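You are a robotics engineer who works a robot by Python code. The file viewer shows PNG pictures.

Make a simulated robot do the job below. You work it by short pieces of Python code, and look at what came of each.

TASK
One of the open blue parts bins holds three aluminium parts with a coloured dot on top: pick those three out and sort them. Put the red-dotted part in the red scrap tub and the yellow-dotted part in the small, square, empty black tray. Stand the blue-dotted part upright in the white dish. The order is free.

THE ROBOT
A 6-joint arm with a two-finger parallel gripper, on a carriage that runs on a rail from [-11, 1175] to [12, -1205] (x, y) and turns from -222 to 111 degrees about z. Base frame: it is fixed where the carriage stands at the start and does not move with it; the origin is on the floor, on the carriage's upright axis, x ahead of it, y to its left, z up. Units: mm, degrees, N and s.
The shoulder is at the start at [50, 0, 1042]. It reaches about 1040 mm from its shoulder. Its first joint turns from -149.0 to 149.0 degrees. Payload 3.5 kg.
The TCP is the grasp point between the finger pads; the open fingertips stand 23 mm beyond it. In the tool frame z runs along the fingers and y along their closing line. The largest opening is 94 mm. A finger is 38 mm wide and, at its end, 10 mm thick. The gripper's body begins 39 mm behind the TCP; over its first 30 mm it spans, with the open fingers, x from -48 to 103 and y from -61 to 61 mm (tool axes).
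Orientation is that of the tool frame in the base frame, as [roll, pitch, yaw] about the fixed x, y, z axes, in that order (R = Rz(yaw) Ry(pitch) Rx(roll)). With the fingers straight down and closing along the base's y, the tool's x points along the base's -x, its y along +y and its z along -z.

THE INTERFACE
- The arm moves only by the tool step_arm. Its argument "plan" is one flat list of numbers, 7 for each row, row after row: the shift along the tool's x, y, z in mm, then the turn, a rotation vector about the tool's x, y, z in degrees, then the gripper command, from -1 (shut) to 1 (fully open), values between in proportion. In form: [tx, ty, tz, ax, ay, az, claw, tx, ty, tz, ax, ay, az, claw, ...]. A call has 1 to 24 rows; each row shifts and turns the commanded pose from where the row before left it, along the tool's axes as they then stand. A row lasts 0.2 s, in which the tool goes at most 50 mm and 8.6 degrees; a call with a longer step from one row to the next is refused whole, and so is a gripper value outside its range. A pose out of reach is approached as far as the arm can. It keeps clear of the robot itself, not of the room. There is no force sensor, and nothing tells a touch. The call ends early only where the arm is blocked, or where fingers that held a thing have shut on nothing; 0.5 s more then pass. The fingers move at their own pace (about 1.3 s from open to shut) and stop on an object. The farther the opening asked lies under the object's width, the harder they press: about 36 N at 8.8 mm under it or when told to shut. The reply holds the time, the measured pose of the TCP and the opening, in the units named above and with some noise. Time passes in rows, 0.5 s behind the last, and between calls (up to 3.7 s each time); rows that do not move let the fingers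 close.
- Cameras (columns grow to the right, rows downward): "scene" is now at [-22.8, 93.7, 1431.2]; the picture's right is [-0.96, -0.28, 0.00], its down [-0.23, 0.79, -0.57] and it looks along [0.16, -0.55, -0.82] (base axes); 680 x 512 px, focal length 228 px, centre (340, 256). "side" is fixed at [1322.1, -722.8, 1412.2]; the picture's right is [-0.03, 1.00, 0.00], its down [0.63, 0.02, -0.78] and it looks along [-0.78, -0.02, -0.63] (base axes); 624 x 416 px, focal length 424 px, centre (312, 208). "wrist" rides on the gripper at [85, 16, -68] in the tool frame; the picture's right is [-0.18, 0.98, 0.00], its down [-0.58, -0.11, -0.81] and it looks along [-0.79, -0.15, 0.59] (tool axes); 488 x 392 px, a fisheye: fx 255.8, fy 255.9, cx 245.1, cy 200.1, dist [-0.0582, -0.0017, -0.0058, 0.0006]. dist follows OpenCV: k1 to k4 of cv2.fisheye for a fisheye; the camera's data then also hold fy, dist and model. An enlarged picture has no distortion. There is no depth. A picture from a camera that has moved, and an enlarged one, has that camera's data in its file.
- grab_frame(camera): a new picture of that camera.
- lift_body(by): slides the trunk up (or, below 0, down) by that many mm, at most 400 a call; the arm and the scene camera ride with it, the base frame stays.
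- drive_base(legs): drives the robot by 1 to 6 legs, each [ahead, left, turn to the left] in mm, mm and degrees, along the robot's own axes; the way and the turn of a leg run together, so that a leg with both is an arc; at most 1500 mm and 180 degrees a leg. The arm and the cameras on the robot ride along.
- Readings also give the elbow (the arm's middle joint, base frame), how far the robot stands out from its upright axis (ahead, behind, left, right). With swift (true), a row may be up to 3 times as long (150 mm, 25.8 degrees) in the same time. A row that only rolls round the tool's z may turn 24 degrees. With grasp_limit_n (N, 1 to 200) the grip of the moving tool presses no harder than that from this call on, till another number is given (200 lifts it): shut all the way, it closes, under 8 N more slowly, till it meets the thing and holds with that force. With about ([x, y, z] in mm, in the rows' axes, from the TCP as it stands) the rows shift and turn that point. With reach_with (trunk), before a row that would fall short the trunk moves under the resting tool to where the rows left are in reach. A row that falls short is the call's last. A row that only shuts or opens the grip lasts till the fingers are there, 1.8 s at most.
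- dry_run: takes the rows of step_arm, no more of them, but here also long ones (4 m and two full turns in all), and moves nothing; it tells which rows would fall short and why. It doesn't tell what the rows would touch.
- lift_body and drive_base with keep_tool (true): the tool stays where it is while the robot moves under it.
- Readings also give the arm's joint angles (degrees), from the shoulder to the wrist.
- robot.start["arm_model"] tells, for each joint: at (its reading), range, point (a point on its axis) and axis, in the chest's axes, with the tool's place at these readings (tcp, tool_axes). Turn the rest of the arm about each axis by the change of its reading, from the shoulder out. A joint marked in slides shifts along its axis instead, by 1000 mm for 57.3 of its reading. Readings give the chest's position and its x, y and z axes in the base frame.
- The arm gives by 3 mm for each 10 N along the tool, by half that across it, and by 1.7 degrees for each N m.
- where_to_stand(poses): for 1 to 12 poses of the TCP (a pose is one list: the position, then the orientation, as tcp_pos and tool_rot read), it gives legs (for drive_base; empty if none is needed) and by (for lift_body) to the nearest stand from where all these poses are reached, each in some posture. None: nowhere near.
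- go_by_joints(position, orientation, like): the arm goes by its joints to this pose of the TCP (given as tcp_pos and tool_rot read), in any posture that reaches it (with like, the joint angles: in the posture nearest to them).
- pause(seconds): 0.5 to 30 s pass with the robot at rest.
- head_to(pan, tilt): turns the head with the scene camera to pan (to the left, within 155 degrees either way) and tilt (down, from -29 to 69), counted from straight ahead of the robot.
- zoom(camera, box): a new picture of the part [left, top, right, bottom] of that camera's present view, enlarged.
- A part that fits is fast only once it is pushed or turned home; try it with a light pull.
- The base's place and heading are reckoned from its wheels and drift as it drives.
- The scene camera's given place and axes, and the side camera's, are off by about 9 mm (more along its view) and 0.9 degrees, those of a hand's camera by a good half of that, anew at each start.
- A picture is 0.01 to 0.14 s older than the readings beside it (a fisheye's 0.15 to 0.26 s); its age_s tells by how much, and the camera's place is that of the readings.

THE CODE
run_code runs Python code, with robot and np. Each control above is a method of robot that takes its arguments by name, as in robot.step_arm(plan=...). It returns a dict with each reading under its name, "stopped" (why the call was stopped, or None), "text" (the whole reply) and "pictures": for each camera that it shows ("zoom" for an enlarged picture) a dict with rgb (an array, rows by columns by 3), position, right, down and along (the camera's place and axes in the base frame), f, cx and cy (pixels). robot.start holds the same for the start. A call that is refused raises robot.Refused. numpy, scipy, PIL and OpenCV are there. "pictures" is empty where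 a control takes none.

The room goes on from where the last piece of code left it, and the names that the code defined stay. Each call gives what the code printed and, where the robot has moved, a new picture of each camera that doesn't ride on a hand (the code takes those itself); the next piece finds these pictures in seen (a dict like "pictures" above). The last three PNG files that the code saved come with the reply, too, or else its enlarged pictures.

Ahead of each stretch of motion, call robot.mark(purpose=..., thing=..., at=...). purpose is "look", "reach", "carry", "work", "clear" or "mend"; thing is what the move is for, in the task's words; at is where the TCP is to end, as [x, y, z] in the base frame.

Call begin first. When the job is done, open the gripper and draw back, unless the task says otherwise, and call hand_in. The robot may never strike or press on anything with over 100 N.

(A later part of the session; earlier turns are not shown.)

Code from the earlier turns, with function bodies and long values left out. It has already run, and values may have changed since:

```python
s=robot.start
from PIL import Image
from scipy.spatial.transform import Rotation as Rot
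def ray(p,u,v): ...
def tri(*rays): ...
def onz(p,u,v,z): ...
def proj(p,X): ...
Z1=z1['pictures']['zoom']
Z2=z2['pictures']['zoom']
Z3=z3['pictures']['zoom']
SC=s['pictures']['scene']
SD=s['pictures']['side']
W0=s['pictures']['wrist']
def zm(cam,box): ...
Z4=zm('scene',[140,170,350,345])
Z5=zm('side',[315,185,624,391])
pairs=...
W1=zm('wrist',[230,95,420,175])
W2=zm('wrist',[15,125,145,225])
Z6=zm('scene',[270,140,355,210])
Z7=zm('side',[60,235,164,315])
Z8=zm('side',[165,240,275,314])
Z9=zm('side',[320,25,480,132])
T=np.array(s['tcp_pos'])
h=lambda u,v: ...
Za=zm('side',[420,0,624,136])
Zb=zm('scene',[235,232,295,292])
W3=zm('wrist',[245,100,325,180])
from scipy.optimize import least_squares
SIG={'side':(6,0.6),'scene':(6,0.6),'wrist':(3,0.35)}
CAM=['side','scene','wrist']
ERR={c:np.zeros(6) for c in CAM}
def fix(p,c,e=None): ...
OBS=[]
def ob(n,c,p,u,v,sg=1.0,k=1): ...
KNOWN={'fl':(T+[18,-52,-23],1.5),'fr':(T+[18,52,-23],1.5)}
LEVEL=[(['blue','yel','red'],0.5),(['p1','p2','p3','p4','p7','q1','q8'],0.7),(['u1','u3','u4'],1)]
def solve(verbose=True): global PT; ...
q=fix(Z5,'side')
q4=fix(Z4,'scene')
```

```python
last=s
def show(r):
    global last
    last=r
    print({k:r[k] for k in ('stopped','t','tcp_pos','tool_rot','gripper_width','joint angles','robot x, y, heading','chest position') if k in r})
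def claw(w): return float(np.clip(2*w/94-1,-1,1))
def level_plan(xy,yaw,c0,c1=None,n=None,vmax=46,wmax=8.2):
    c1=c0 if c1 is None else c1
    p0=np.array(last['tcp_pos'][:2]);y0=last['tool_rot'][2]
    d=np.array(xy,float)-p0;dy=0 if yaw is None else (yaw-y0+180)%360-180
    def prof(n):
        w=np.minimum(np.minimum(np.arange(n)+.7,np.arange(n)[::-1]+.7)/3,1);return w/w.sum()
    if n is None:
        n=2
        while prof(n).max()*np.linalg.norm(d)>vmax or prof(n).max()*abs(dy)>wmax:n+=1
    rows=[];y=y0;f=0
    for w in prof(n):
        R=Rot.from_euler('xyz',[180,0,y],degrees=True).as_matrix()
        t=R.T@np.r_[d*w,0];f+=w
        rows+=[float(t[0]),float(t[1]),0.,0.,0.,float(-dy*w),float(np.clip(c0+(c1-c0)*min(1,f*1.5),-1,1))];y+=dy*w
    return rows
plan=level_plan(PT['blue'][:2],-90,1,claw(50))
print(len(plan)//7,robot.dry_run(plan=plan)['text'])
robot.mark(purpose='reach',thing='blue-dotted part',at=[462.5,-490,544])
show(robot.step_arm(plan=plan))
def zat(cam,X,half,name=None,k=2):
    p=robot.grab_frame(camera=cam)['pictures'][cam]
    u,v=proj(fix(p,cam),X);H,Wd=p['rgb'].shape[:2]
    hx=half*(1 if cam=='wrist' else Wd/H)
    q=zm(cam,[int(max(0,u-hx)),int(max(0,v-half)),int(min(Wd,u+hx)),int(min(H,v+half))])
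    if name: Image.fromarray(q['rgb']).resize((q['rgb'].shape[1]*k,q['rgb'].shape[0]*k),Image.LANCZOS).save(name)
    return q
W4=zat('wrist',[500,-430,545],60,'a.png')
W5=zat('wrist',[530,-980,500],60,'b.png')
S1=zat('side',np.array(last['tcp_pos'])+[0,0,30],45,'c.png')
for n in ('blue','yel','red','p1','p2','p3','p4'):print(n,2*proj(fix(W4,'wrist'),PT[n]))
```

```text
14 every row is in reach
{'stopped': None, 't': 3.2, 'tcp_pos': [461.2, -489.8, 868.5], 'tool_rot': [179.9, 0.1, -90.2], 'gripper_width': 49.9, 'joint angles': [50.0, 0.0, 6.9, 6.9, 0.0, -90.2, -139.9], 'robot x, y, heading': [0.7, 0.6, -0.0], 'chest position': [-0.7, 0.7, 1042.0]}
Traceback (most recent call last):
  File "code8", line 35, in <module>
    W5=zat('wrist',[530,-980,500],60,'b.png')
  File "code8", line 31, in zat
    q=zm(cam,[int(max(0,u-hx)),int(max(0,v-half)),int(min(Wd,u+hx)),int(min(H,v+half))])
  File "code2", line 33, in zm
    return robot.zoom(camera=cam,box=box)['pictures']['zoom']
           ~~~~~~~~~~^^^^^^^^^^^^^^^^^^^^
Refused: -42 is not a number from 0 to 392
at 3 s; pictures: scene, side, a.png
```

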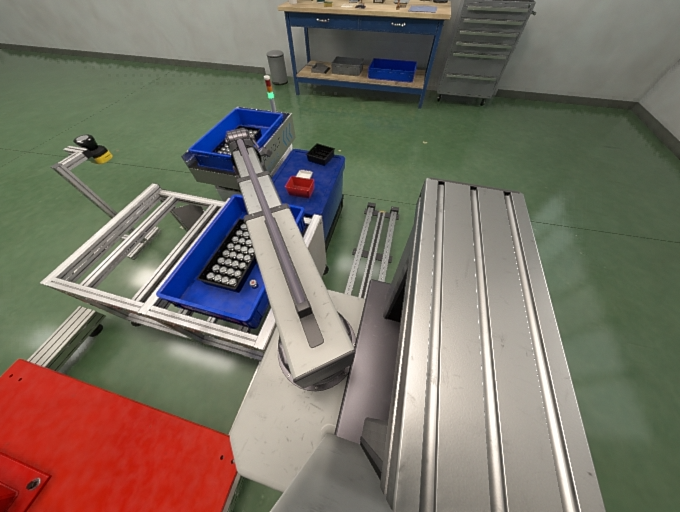

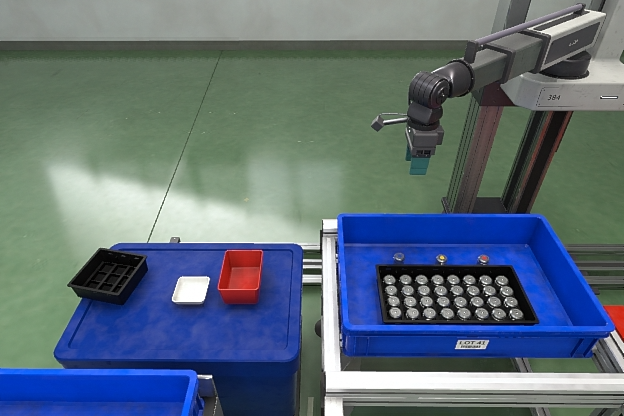

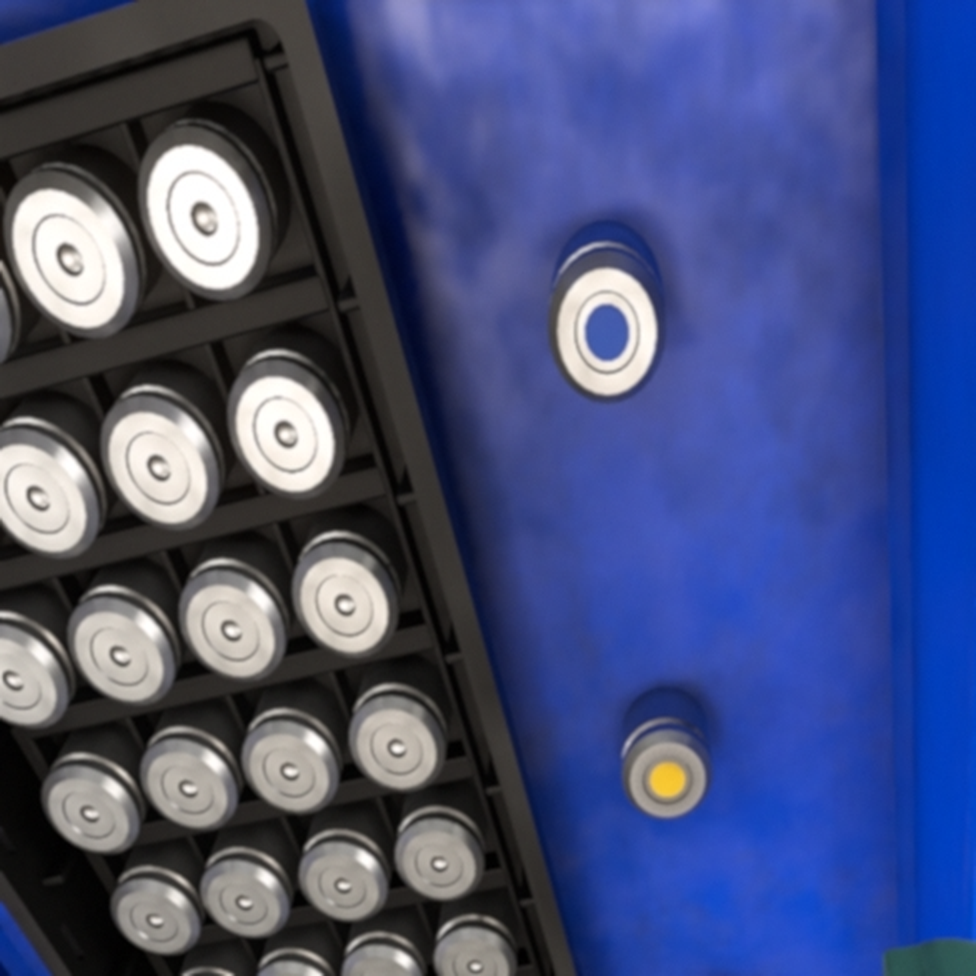

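```python
for n,uv in dict(blue=(606,332),yel=(667,779),p1=(205,218),p2=(286,434),p3=(345,605),p4=(397,748)).items(): ob(n,'wrist',W4,*uv,1.2,2)
solve()
S1=zat('side',np.array(last['tcp_pos'])+[0,-20,50],55,'c.png')
Zc=zm('scene',[278,160,334,202]);Image.fromarray(Zc['rgb']).resize((1360,1024),Image.LANCZOS).save('a.png')
Zd=zm('scene',[295,136,351,178]);Image.fromarray(Zd['rgb']).resize((1360,1024),Image.LANCZOS).save('b.png')
print(W4['position'],W4['along'].tolist())
```

```text
side [4.62, -0.39, 0.7, -0.09, 0.12, 0.51]
scene [-0.28, 3.45, 6.71, -0.69, 0.33, 0.75]
wrist [0.05, 2.27, -8.26, 0.02, 0.33, 0.29]
blue [ 463.3 -491.   545.1] [1.2 1.2 2.7]
fl [ 231.7 -580.1  847. ] [1.4 1.3 1.3]
fr [ 231.8 -475.1  847.2] [1.4 1.1 1.3]
p1 [ 553.7 -530.8  549. ] [1.6 1.8 2.7]
p2 [ 552.2 -487.5  548.9] [1.5 1.7 2.7]
p3 [ 552.3 -445.   549. ] [1.5 1.5 2.7]
p4 [ 551.6 -401.6  549. ] [1.5 1.5 2.7]
p7 [ 550.8 -273.6  548.9] [1.9 1.7 2.7]
q1 [ 661.8 -529.7  548.7] [2.2 2.4 2.7]
q8 [ 660.1 -231.4  549.2] [2.9 2.4 2.8]
red [ 466.4 -252.6  544.5] [1.5 1.5 2.8]
t1 [  419.5 -1378.9   523.1] [5.6 7.  3.8]
t2 [  451.6 -1223.1   525.5] [4.8 5.8 3.6]
t3 [  599.6 -1253.7   522.2] [5.  6.3 3.9]
t4 [  568.3 -1410.2   522.9] [5.6 7.4 4. ]
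u1 [ 442.2 -992.9  539.3] [3.6 4.2 3. ]
u3 [ 587.2 -880.4  539.3] [3.  3.6 3. ]
u4 [ 590.5 -988.8  539.7] [3.5 4.2 3.1]
yel [ 467.4 -371.9  544.4] [1.2 1.2 2.7]
big [] cost 11.501726204169413
[ 445.  -576.5  937.5] [0.1484, 0.7933, -0.5905]
at 3 s; pictures: c.png, a.png, b.png
```

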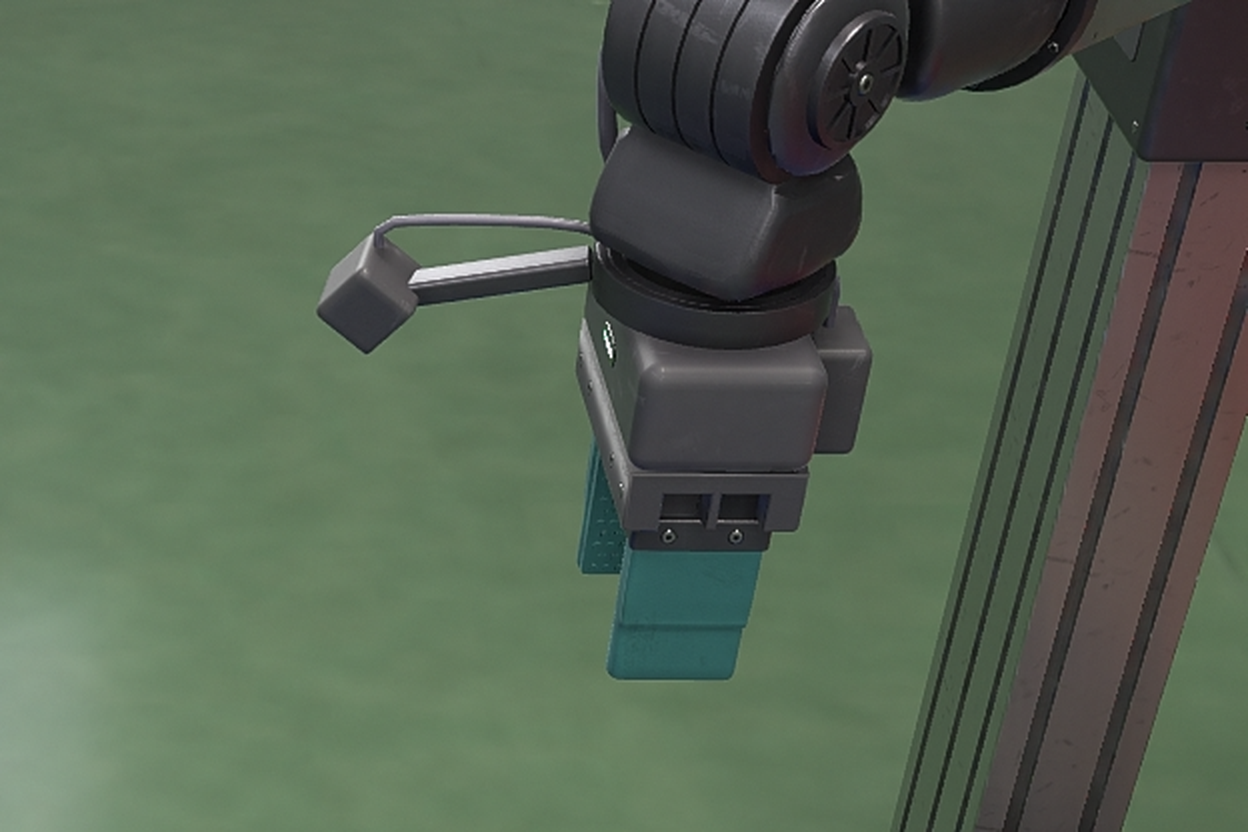

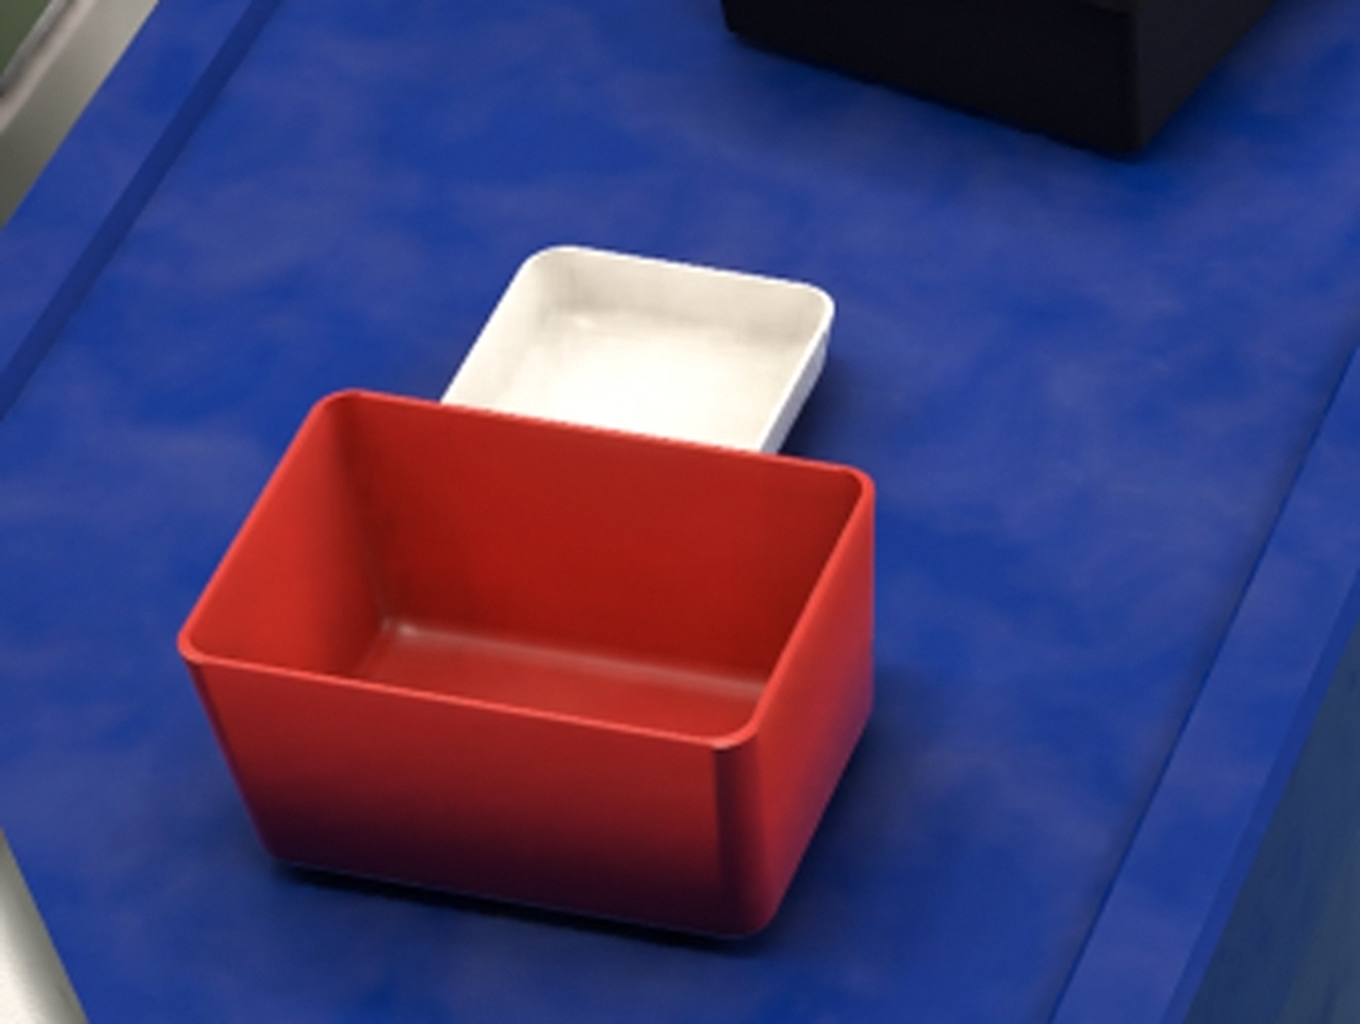

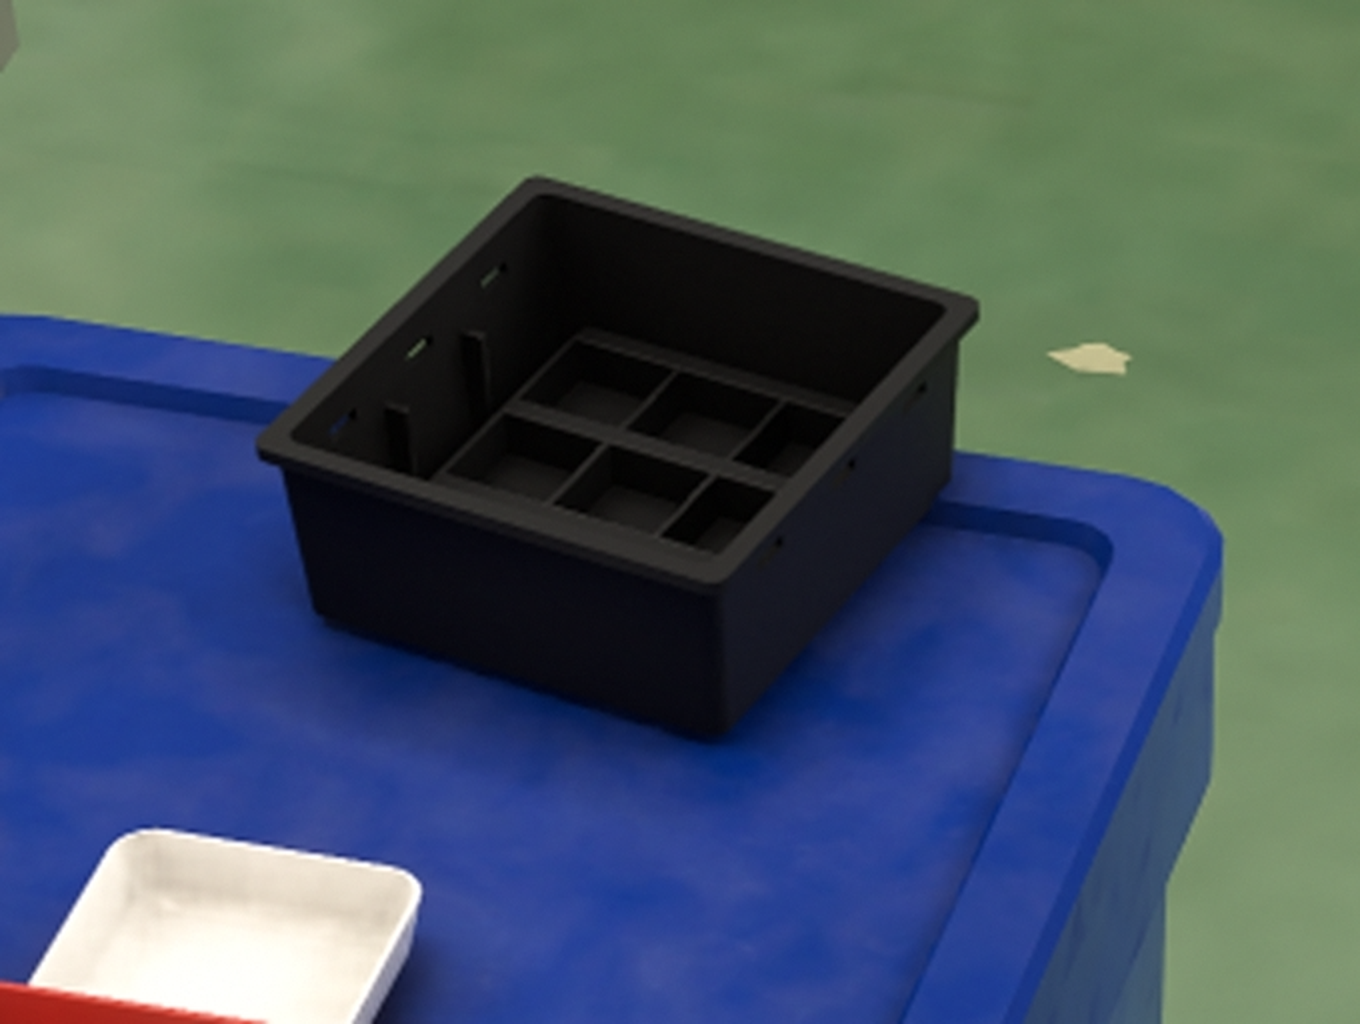

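```python
T1=np.array(last['tcp_pos'])
KNOWN['f2']=(T1+[34.5,0,-23],1.5);ob('f2','side',S1,672,680,1.5,2)
for n,uv in dict(t1=(986,299),t2=(714,588),t3=(251,446),t4=(531,173)).items(): ob(n,'scene',Zd,*uv,2,2)
ob('u1','scene',Zc,884,468,2,2);ob('u2','scene',Zc,747,753,2,2);ob('u2','side',Z8,1108,112,2,2)
ob('d4','scene',Zc,538,241,2,2);ob('d1','scene',Zc,847,286,2,2);ob('d4','side',Z8,72,692,2,2);ob('d1','side',Z8,168,411,2,2)
LEVEL[2]=(['u1','u2','u3','u4'],0.7);LEVEL+=[(['t1','t2','t3','t4'],1),(['d1','d4'],0.5)]
solve()
q=fix(Z8,'side');zd=PT['d1'][2]
D=[onz(q,u/2,v/2,zd) for u,v in((168,411),(512,412),(447,694),(72,692))];print(D,np.mean(D,0))
qs=fix(SC,'scene')
print('platform',tri(ray(qs,230,435),ray(fix(SD,'side'),624,82)),[onz(qs,u,v,930) for u,v in((230,435),(262,360),(240,478))])
print('red thing',[onz(qs,235,425,z) for z in (100,300,500)])
```

```text
side [4.86, 0.33, -0.11, -0.07, 0.1, 0.53]
scene [0.84, 4.83, 7.18, -0.65, 0.27, 0.8]
wrist [-0.11, 2.01, -8.26, 0.01, 0.34, 0.27]
blue [ 463.5 -491.   544.5] [1.1 1.  2.3]
d1 [  503.1 -1123.9   491.3] [3.4 4.6 2.7]
d4 [  592.8 -1122.9   491.1] [3.5 4.7 2.7]
f2 [ 495.3 -490.1  845.9] [1.4 1.1 1.3]
fl [ 231.8 -580.1  846.9] [1.4 1.3 1.3]
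fr [ 231.9 -475.1  847. ] [1.4 1.1 1.3]
p1 [ 554.  -530.8  548.4] [1.5 1.5 2.2]
p2 [ 552.5 -487.5  548.3] [1.5 1.4 2.2]
p3 [ 552.6 -445.   548.4] [1.5 1.2 2.2]
p4 [ 551.9 -401.5  548.4] [1.5 1.2 2.2]
p7 [ 551.1 -273.4  548.3] [1.7 1.4 2.3]
q1 [ 662.2 -529.7  548.2] [2.1 2.1 2.3]
q8 [ 660.5 -231.2  548.7] [2.7 2.1 2.3]
red [ 466.6 -252.4  543.8] [1.4 1.2 2.4]
t1 [  419.6 -1379.7   523.1] [4.5 6.2 2.9]
t2 [  452.1 -1223.5   523.4] [3.8 5.2 2.8]
t3 [  600.1 -1254.    522.9] [4.  5.5 2.8]
t4 [  569.1 -1410.2   522.9] [4.6 6.5 2.9]
u1 [ 442.6 -993.8  539.3] [2.9 3.7 2.4]
u2 [ 439.4 -884.5  539.2] [2.4 3.  2.3]
u3 [ 587.6 -880.6  539.1] [2.8 3.3 2.4]
u4 [ 590.9 -989.   539.3] [3.2 3.9 2.4]
yel [ 467.6 -371.7  543.7] [1.1 0.9 2.3]
big [] cost 13.932393130239243
[array([  503.1, -1123.4,   491.3]), array([  502. , -1034.9,   491.3]), array([  592.4, -1031.8,   491.3]), array([  593.2, -1122.9,   491.3])] [  547.7 -1078.2   491.3]
platform (array([141.3, 160.6, 929.6]), [16.1, 16.1]) [array([150.6, 174.6, 930. ]), array([151.4,  52.3, 930. ]), array([107.2, 217.9, 930. ])]
red thing [array([440.9, 272.6, 100. ]), array([370.7, 245.5, 300. ]), array([300.4, 218.4, 500. ])]
at 3 s; pictures: none, as the robot has not moved
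```

```python
def to_z(z):
    show(robot.lift_body(by=float(z-last['tcp_pos'][2])))
robot.mark(purpose='reach',thing='blue-dotted part',at=[462.5,-490.5,545])
to_z(545)
def wfull(name):
    p=robot.grab_frame(camera='wrist')['pictures']['wrist'];Image.fromarray(p['rgb']).resize((976,784),Image.LANCZOS).save(name);return p
Wf=wfull('a.png')
W6=zat('wrist',PT['blue'],80,'b.png')
S2=zat('side',np.array(last['tcp_pos'])+[0,-10,30],40,'c.png')
print(2*proj(fix(W6,'wrist'),PT['blue']),2*proj(fix(W6,'wrist'),last['tcp_pos']))
```

```text
{'stopped': None, 't': 7.2, 'tcp_pos': [461.7, -489.9, 545.1], 'tool_rot': [180.0, 0.2, -90.2], 'gripper_width': 49.9, 'joint angles': [50.0, 0.0, 6.9, 6.9, 0.1, -90.1, -139.8], 'robot x, y, heading': [0.7, 0.6, -0.0], 'chest position': [0.4, -0.6, 717.1]}
[497.  508.7] [520.3 520.1]
at 7 s; pictures: scene, side, a.png, b.png, c.png
```

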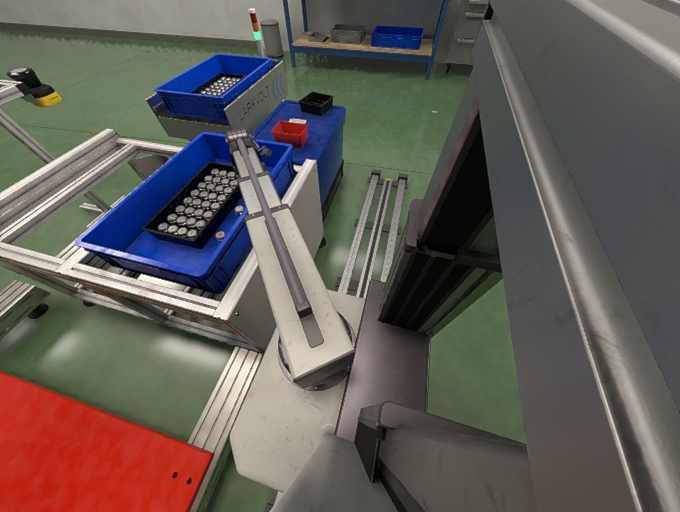

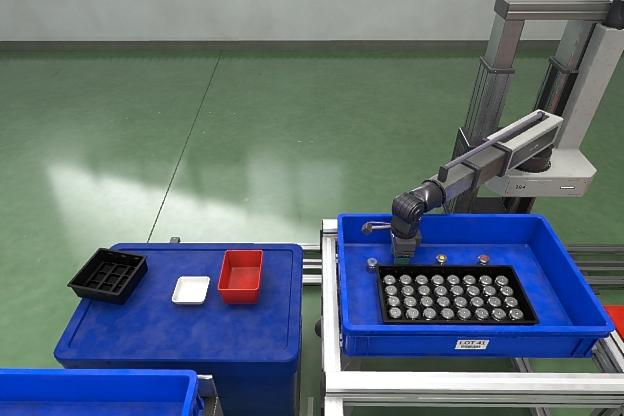

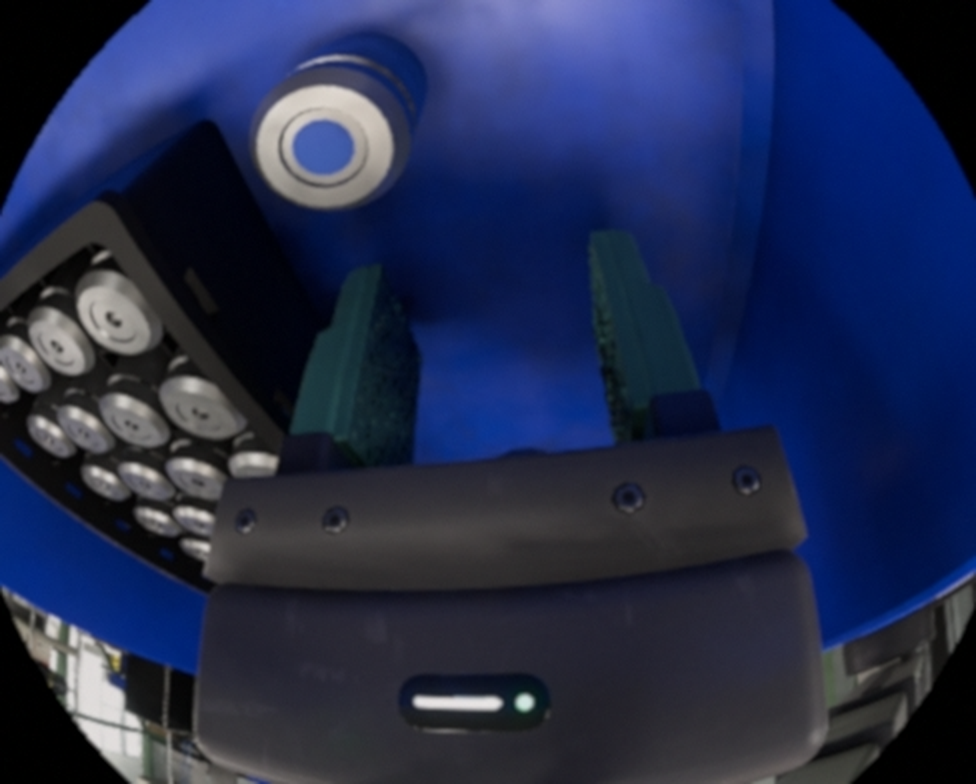

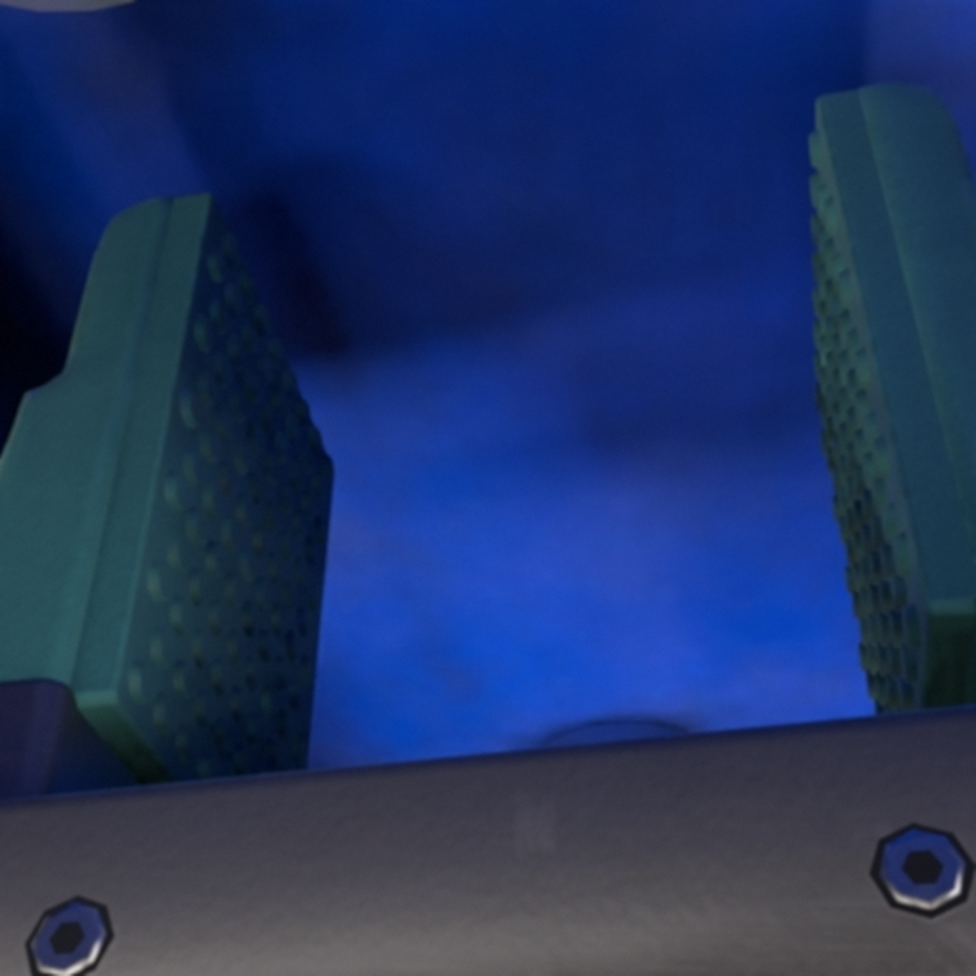

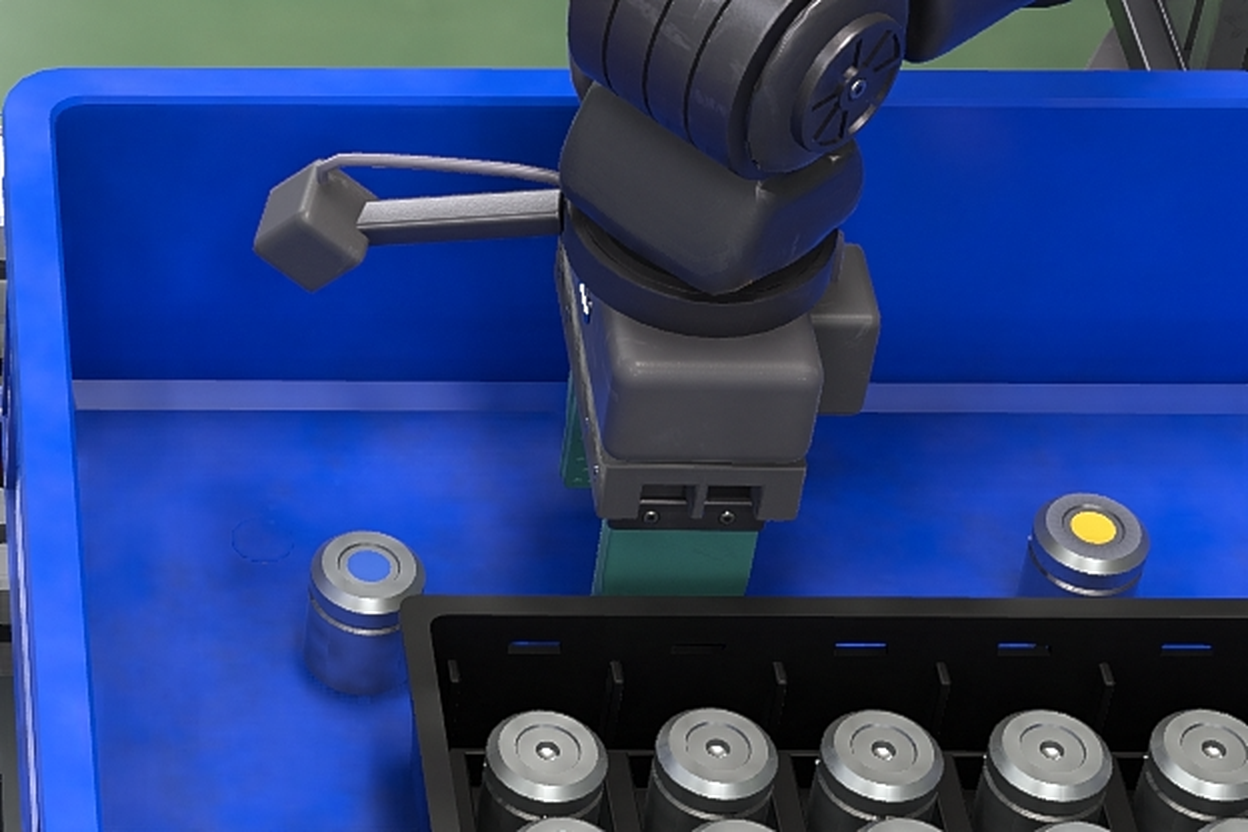

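```python
X,e=tri(ray(fix(S2,'side'),369/2,566/2),ray(fix(Wf,'wrist'),323/2,147/2));print(X,e)
print('side only',onz(fix(S2,'side'),369/2,566/2,544.3),'yellow',onz(fix(S2,'side'),1093/2,528/2,543.7))
print('insert corner',tri(ray(fix(S2,'side'),398/2,595/2),ray(fix(Wf,'wrist'),103/2,192/2)))
W7=zat('wrist',X+[5,8,0],65,'a.png')
Z10=zm('side',[55,210,295,370]);Image.fromarray(np.vstack([Z3['rgb'],Z10['rgb']])).save('b.png')
Z11=zm('side',[315,185,624,391]);Image.fromarray(np.vstack([Z5['rgb'],Z11['rgb']])).save('c.png')
q=fix(S2,'side');print('bin inner rim',onz(q,50/2,97/2,624),onz(q,92/2,828/2,624))
print(last['text'])
```

```text
[ 478.8 -561.4  540.9] [8.5, 8.5]
side only [ 485.6 -570.4  544.3] yellow [ 467.7 -371.6  543.7]
insert corner (array([ 510.7, -567.3,  559.3]), [1.0, 1.0])
bin inner rim [ 384.3 -656.2  624. ] [ 646.9 -655.4  624. ]
t: 7.2
tcp_pos: [461.7, -489.9, 545.1]
tool_rot: [180.0, 0.2, -90.2]
gripper_width: 49.9
joint angles: [50.0, 0.0, 6.9, 6.9, 0.1, -90.1, -139.8]
elbow: [398.6, -414.7, 717.6]
trunk travel left (down, up): [-243.0, 727.0]
robot x, y, heading: [0.7, 0.6, -0.0]
stands out: [514.0, 219.0, 1386.0, 1416.0]
chest position: [0.4, -0.6, 717.1]
chest axes: [[1.0, 0.0, 0.0], [0.0, 1.0, 0.0], [0.0, 0.0, 1.0]]
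head pan, tilt: [-73.7, 55.0]
at 7 s; pictures: a.png, b.png, c.png
```

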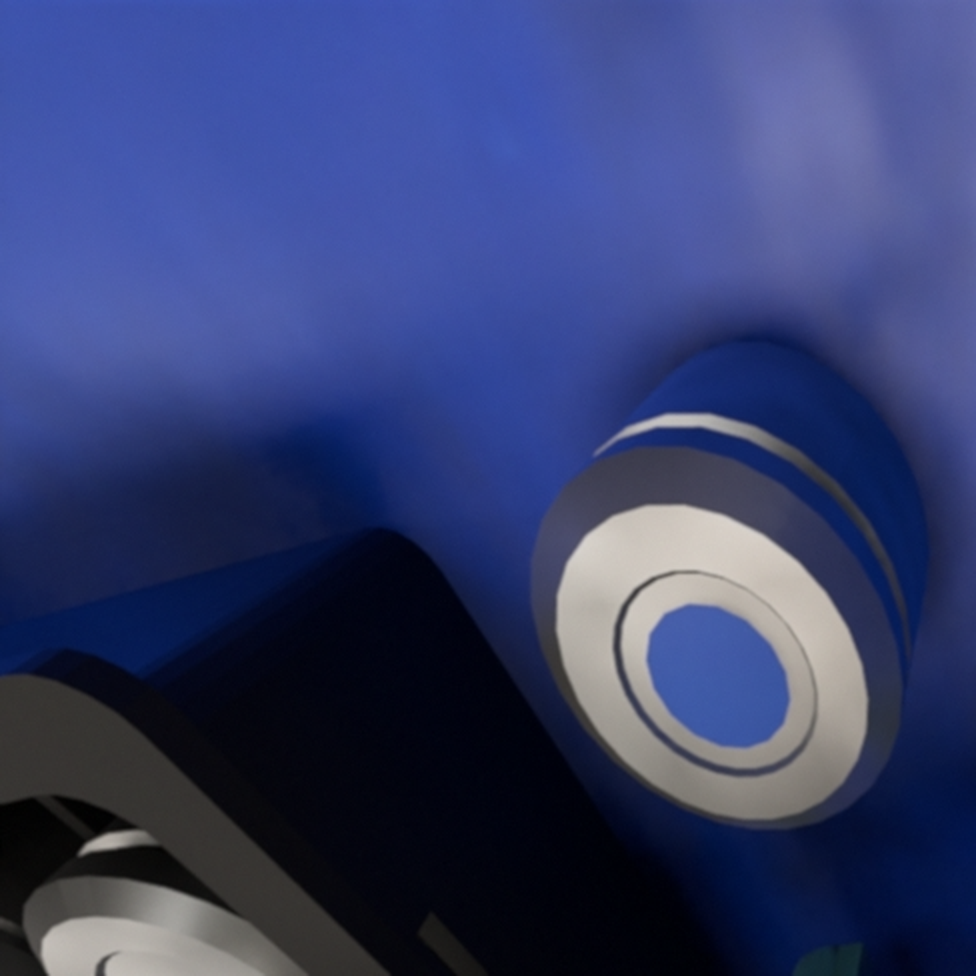

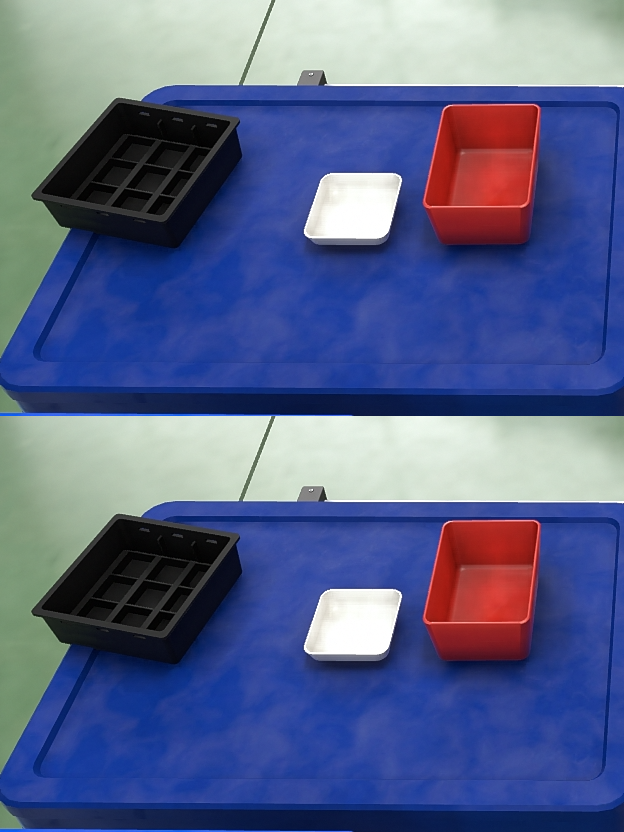

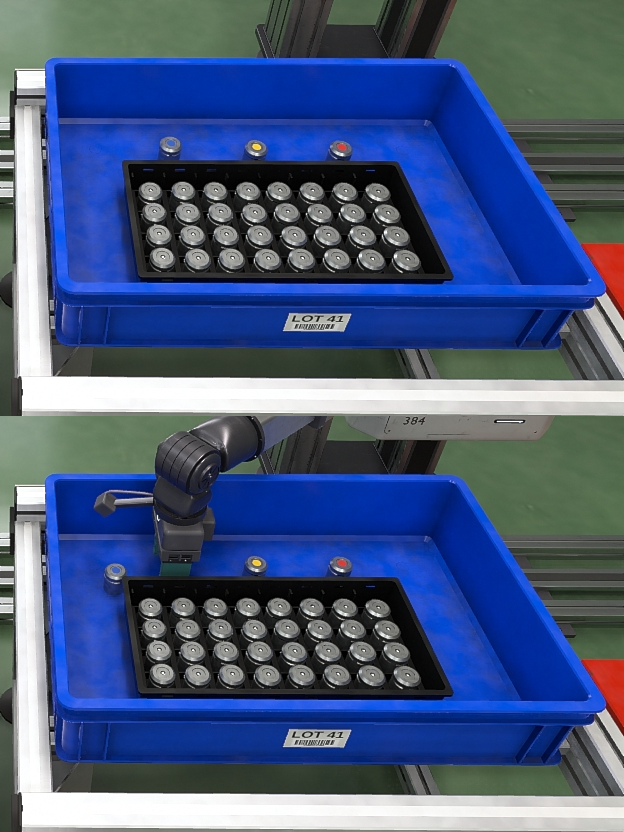

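```python
print('W7',onz(fix(W7,'wrist'),718/2,675/2,544.3),'Z11',onz(fix(Z11,'side'),114,155,544.3))
Wf=wfull('a.png')
S3=zat('side',[485,-570,545],35,'c.png')
W8=zat('wrist',[495,-565,550],70,'b.png')
print(Wf['age_s'],S3['age_s'])
```

```text
W7 [ 477.2 -553.9  544.3] Z11 [ 487.  -573.3  544.3]
0.209 0.077
at 7 s; pictures: a.png, c.png, b.png
```

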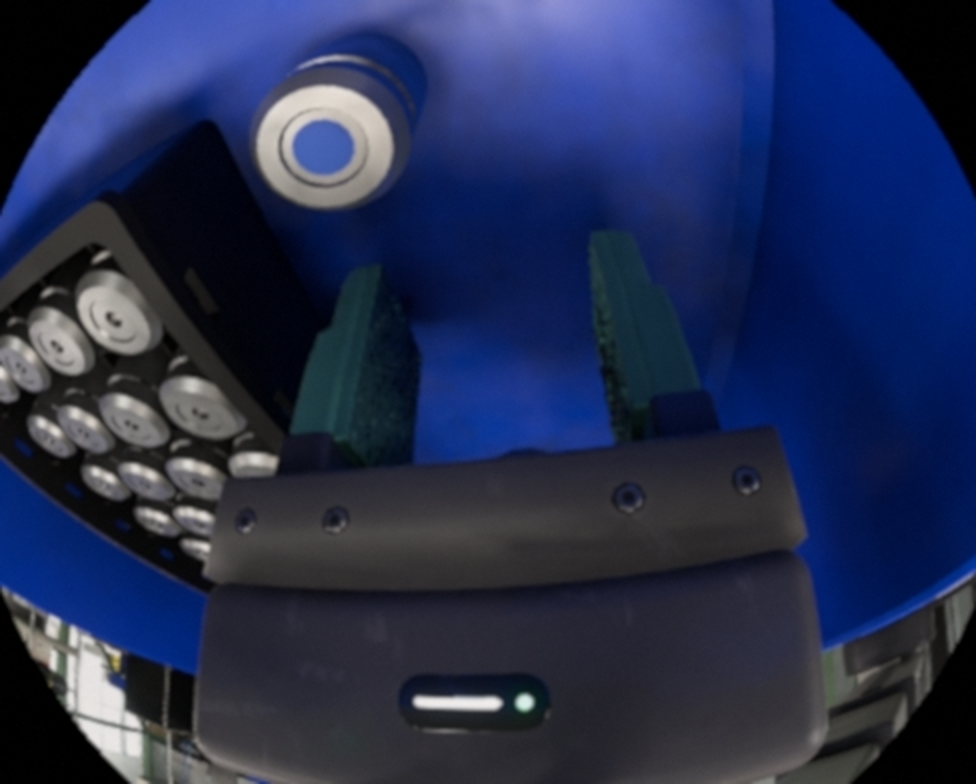

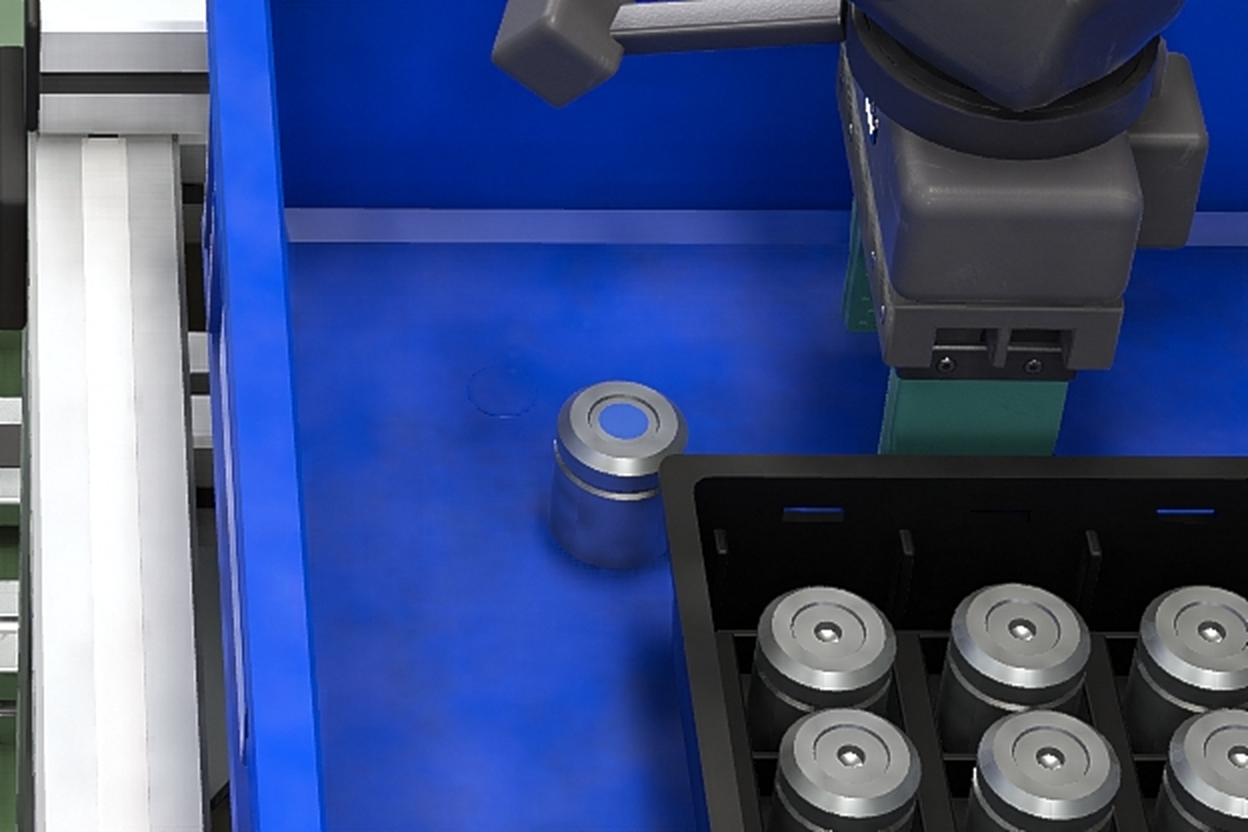

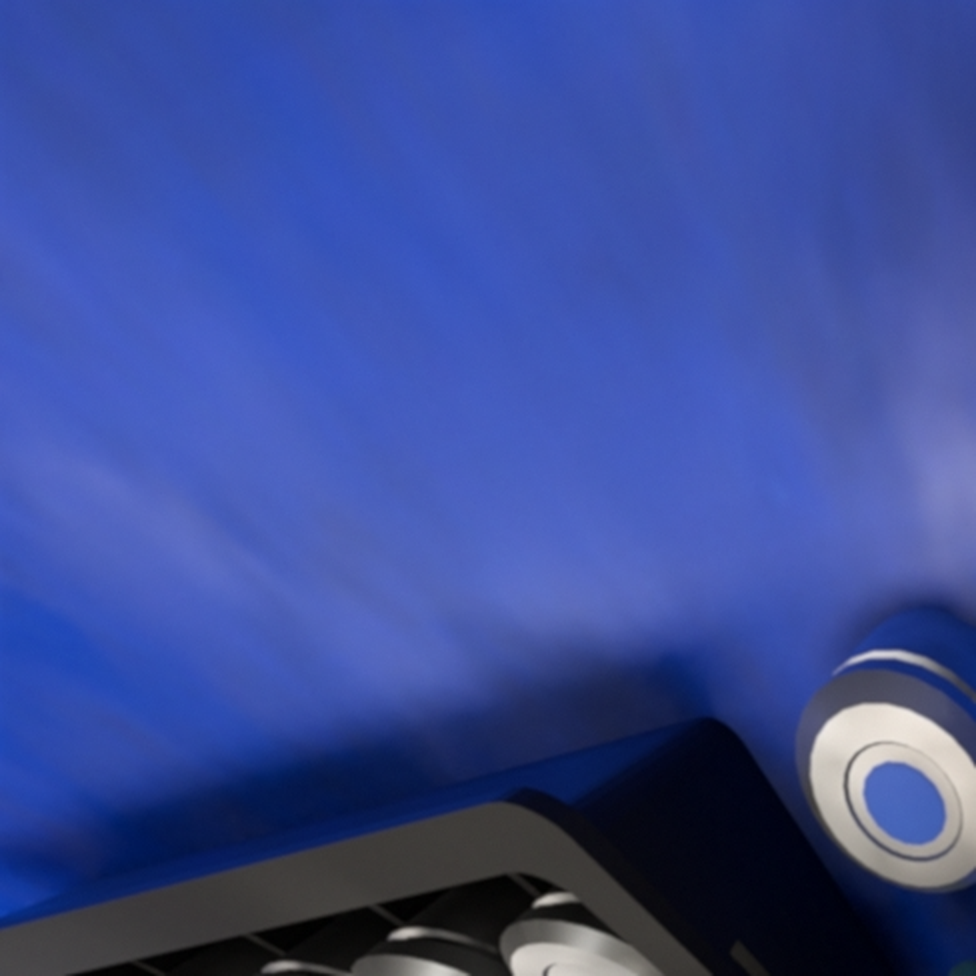

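```python
ob('c4','side',Z7,534,490,2,2);ob('c4','scene',Zd,607,445,2,2);ob('c1','side',Z7,608,399,2,2);ob('c1','scene',Zd,707,475,2,2)
LEVEL+=[(['c1','c4'],0.5)]
ob('p1','wrist',Wf,114,319,1.5,2);ob('p2','wrist',Wf,201,412,1.5,2)
solve(False)
for n in('blue','yel','red','c1','c4','t1','d1','u1','p1'):print(n,PT[n])
q=fix(Z7,'side');zc=PT['c1'][2]
C=[onz(q,u/2,v/2,zc) for u,v in((608,399),(720,416),(647,511),(534,490))];print(C,np.mean(C,0))
for hh in (10,12,14,16):print(hh,2*proj(q,C[0]-[0,0,hh]))
q=fix(W4,'wrist');print('rim from above',[onz(q,u/2,v/2,563) for u,v in((308,10),(440,495),(572,970))])
q=fix(S2,'side');print('rim side',[onz(q,u/2,v/2,563) for u,v in((500,595),(1090,599))])
q=fix(Wf,'wrist');print('rim wrist',[onz(q,u/2,v/2,563) for u,v in((115,210),(200,345),(275,440))])
T2=np.array(last['tcp_pos']);q=fix(W6,'wrist')
print('tips',[2*proj(q,T2+d) for d in([25,-19,-23],[-25,-19,-23],[25,19,-23])])
W9=zm('wrist',[70,110,220,260]);Image.fromarray(np.uint8(255*(W9['rgb']/255.)**0.6)).resize((976,976),Image.LANCZOS).save('a.png')
Ze=zat('scene',[485,-372,545],20,'b.png')
```

```text
side [1.41, 0.66, -12.35, -0.15, 0.1, 0.56]
scene [0.96, 7.46, -1.25, -0.6, 0.33, 0.83]
wrist [-2.08, 4.74, -10.88, 0.25, 0.36, 0.26]
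big [] cost 18.03546930328577
blue [ 465.5 -492.   541.4]
yel [ 469.6 -371.3  540.6]
red [ 468.7 -250.7  540.7]
c1 [  492.4 -1340.6   483.3]
c4 [  526.1 -1348.1   483.2]
t1 [  420.5 -1390.3   520.1]
d1 [  505.  -1131.7   487.8]
u1 [  444.  -1000.3   536.3]
p1 [ 557.  -532.3  545.3]
[array([  491.7, -1341.1,   483.3]), array([  497.6, -1306.7,   483.3]), array([  532.8, -1314. ,   483.3]), array([  525.7, -1348.6,   483.3])] [  511.9 -1327.6   483.3]
10 [618.7 422.6]
12 [620.8 427.3]
14 [622.9 432. ]
16 [625.1 436.7]
rim from above [array([ 516. , -560.9,  563. ]), array([ 515.6, -471.8,  563. ]), array([ 513.8, -319.1,  563. ])]
rim side [array([ 518.8, -542.1,  563. ]), array([ 518. , -386.6,  563. ])]
rim wrist [array([ 512. , -565.1,  563. ]), array([ 514.1, -530.5,  563. ]), array([ 515.7, -495.5,  563. ])]
tips [array([220.3, 194.4]), array([795. ,  99.5]), array([344. , 472.7])]
at 7 s; pictures: a.png, b.png
```

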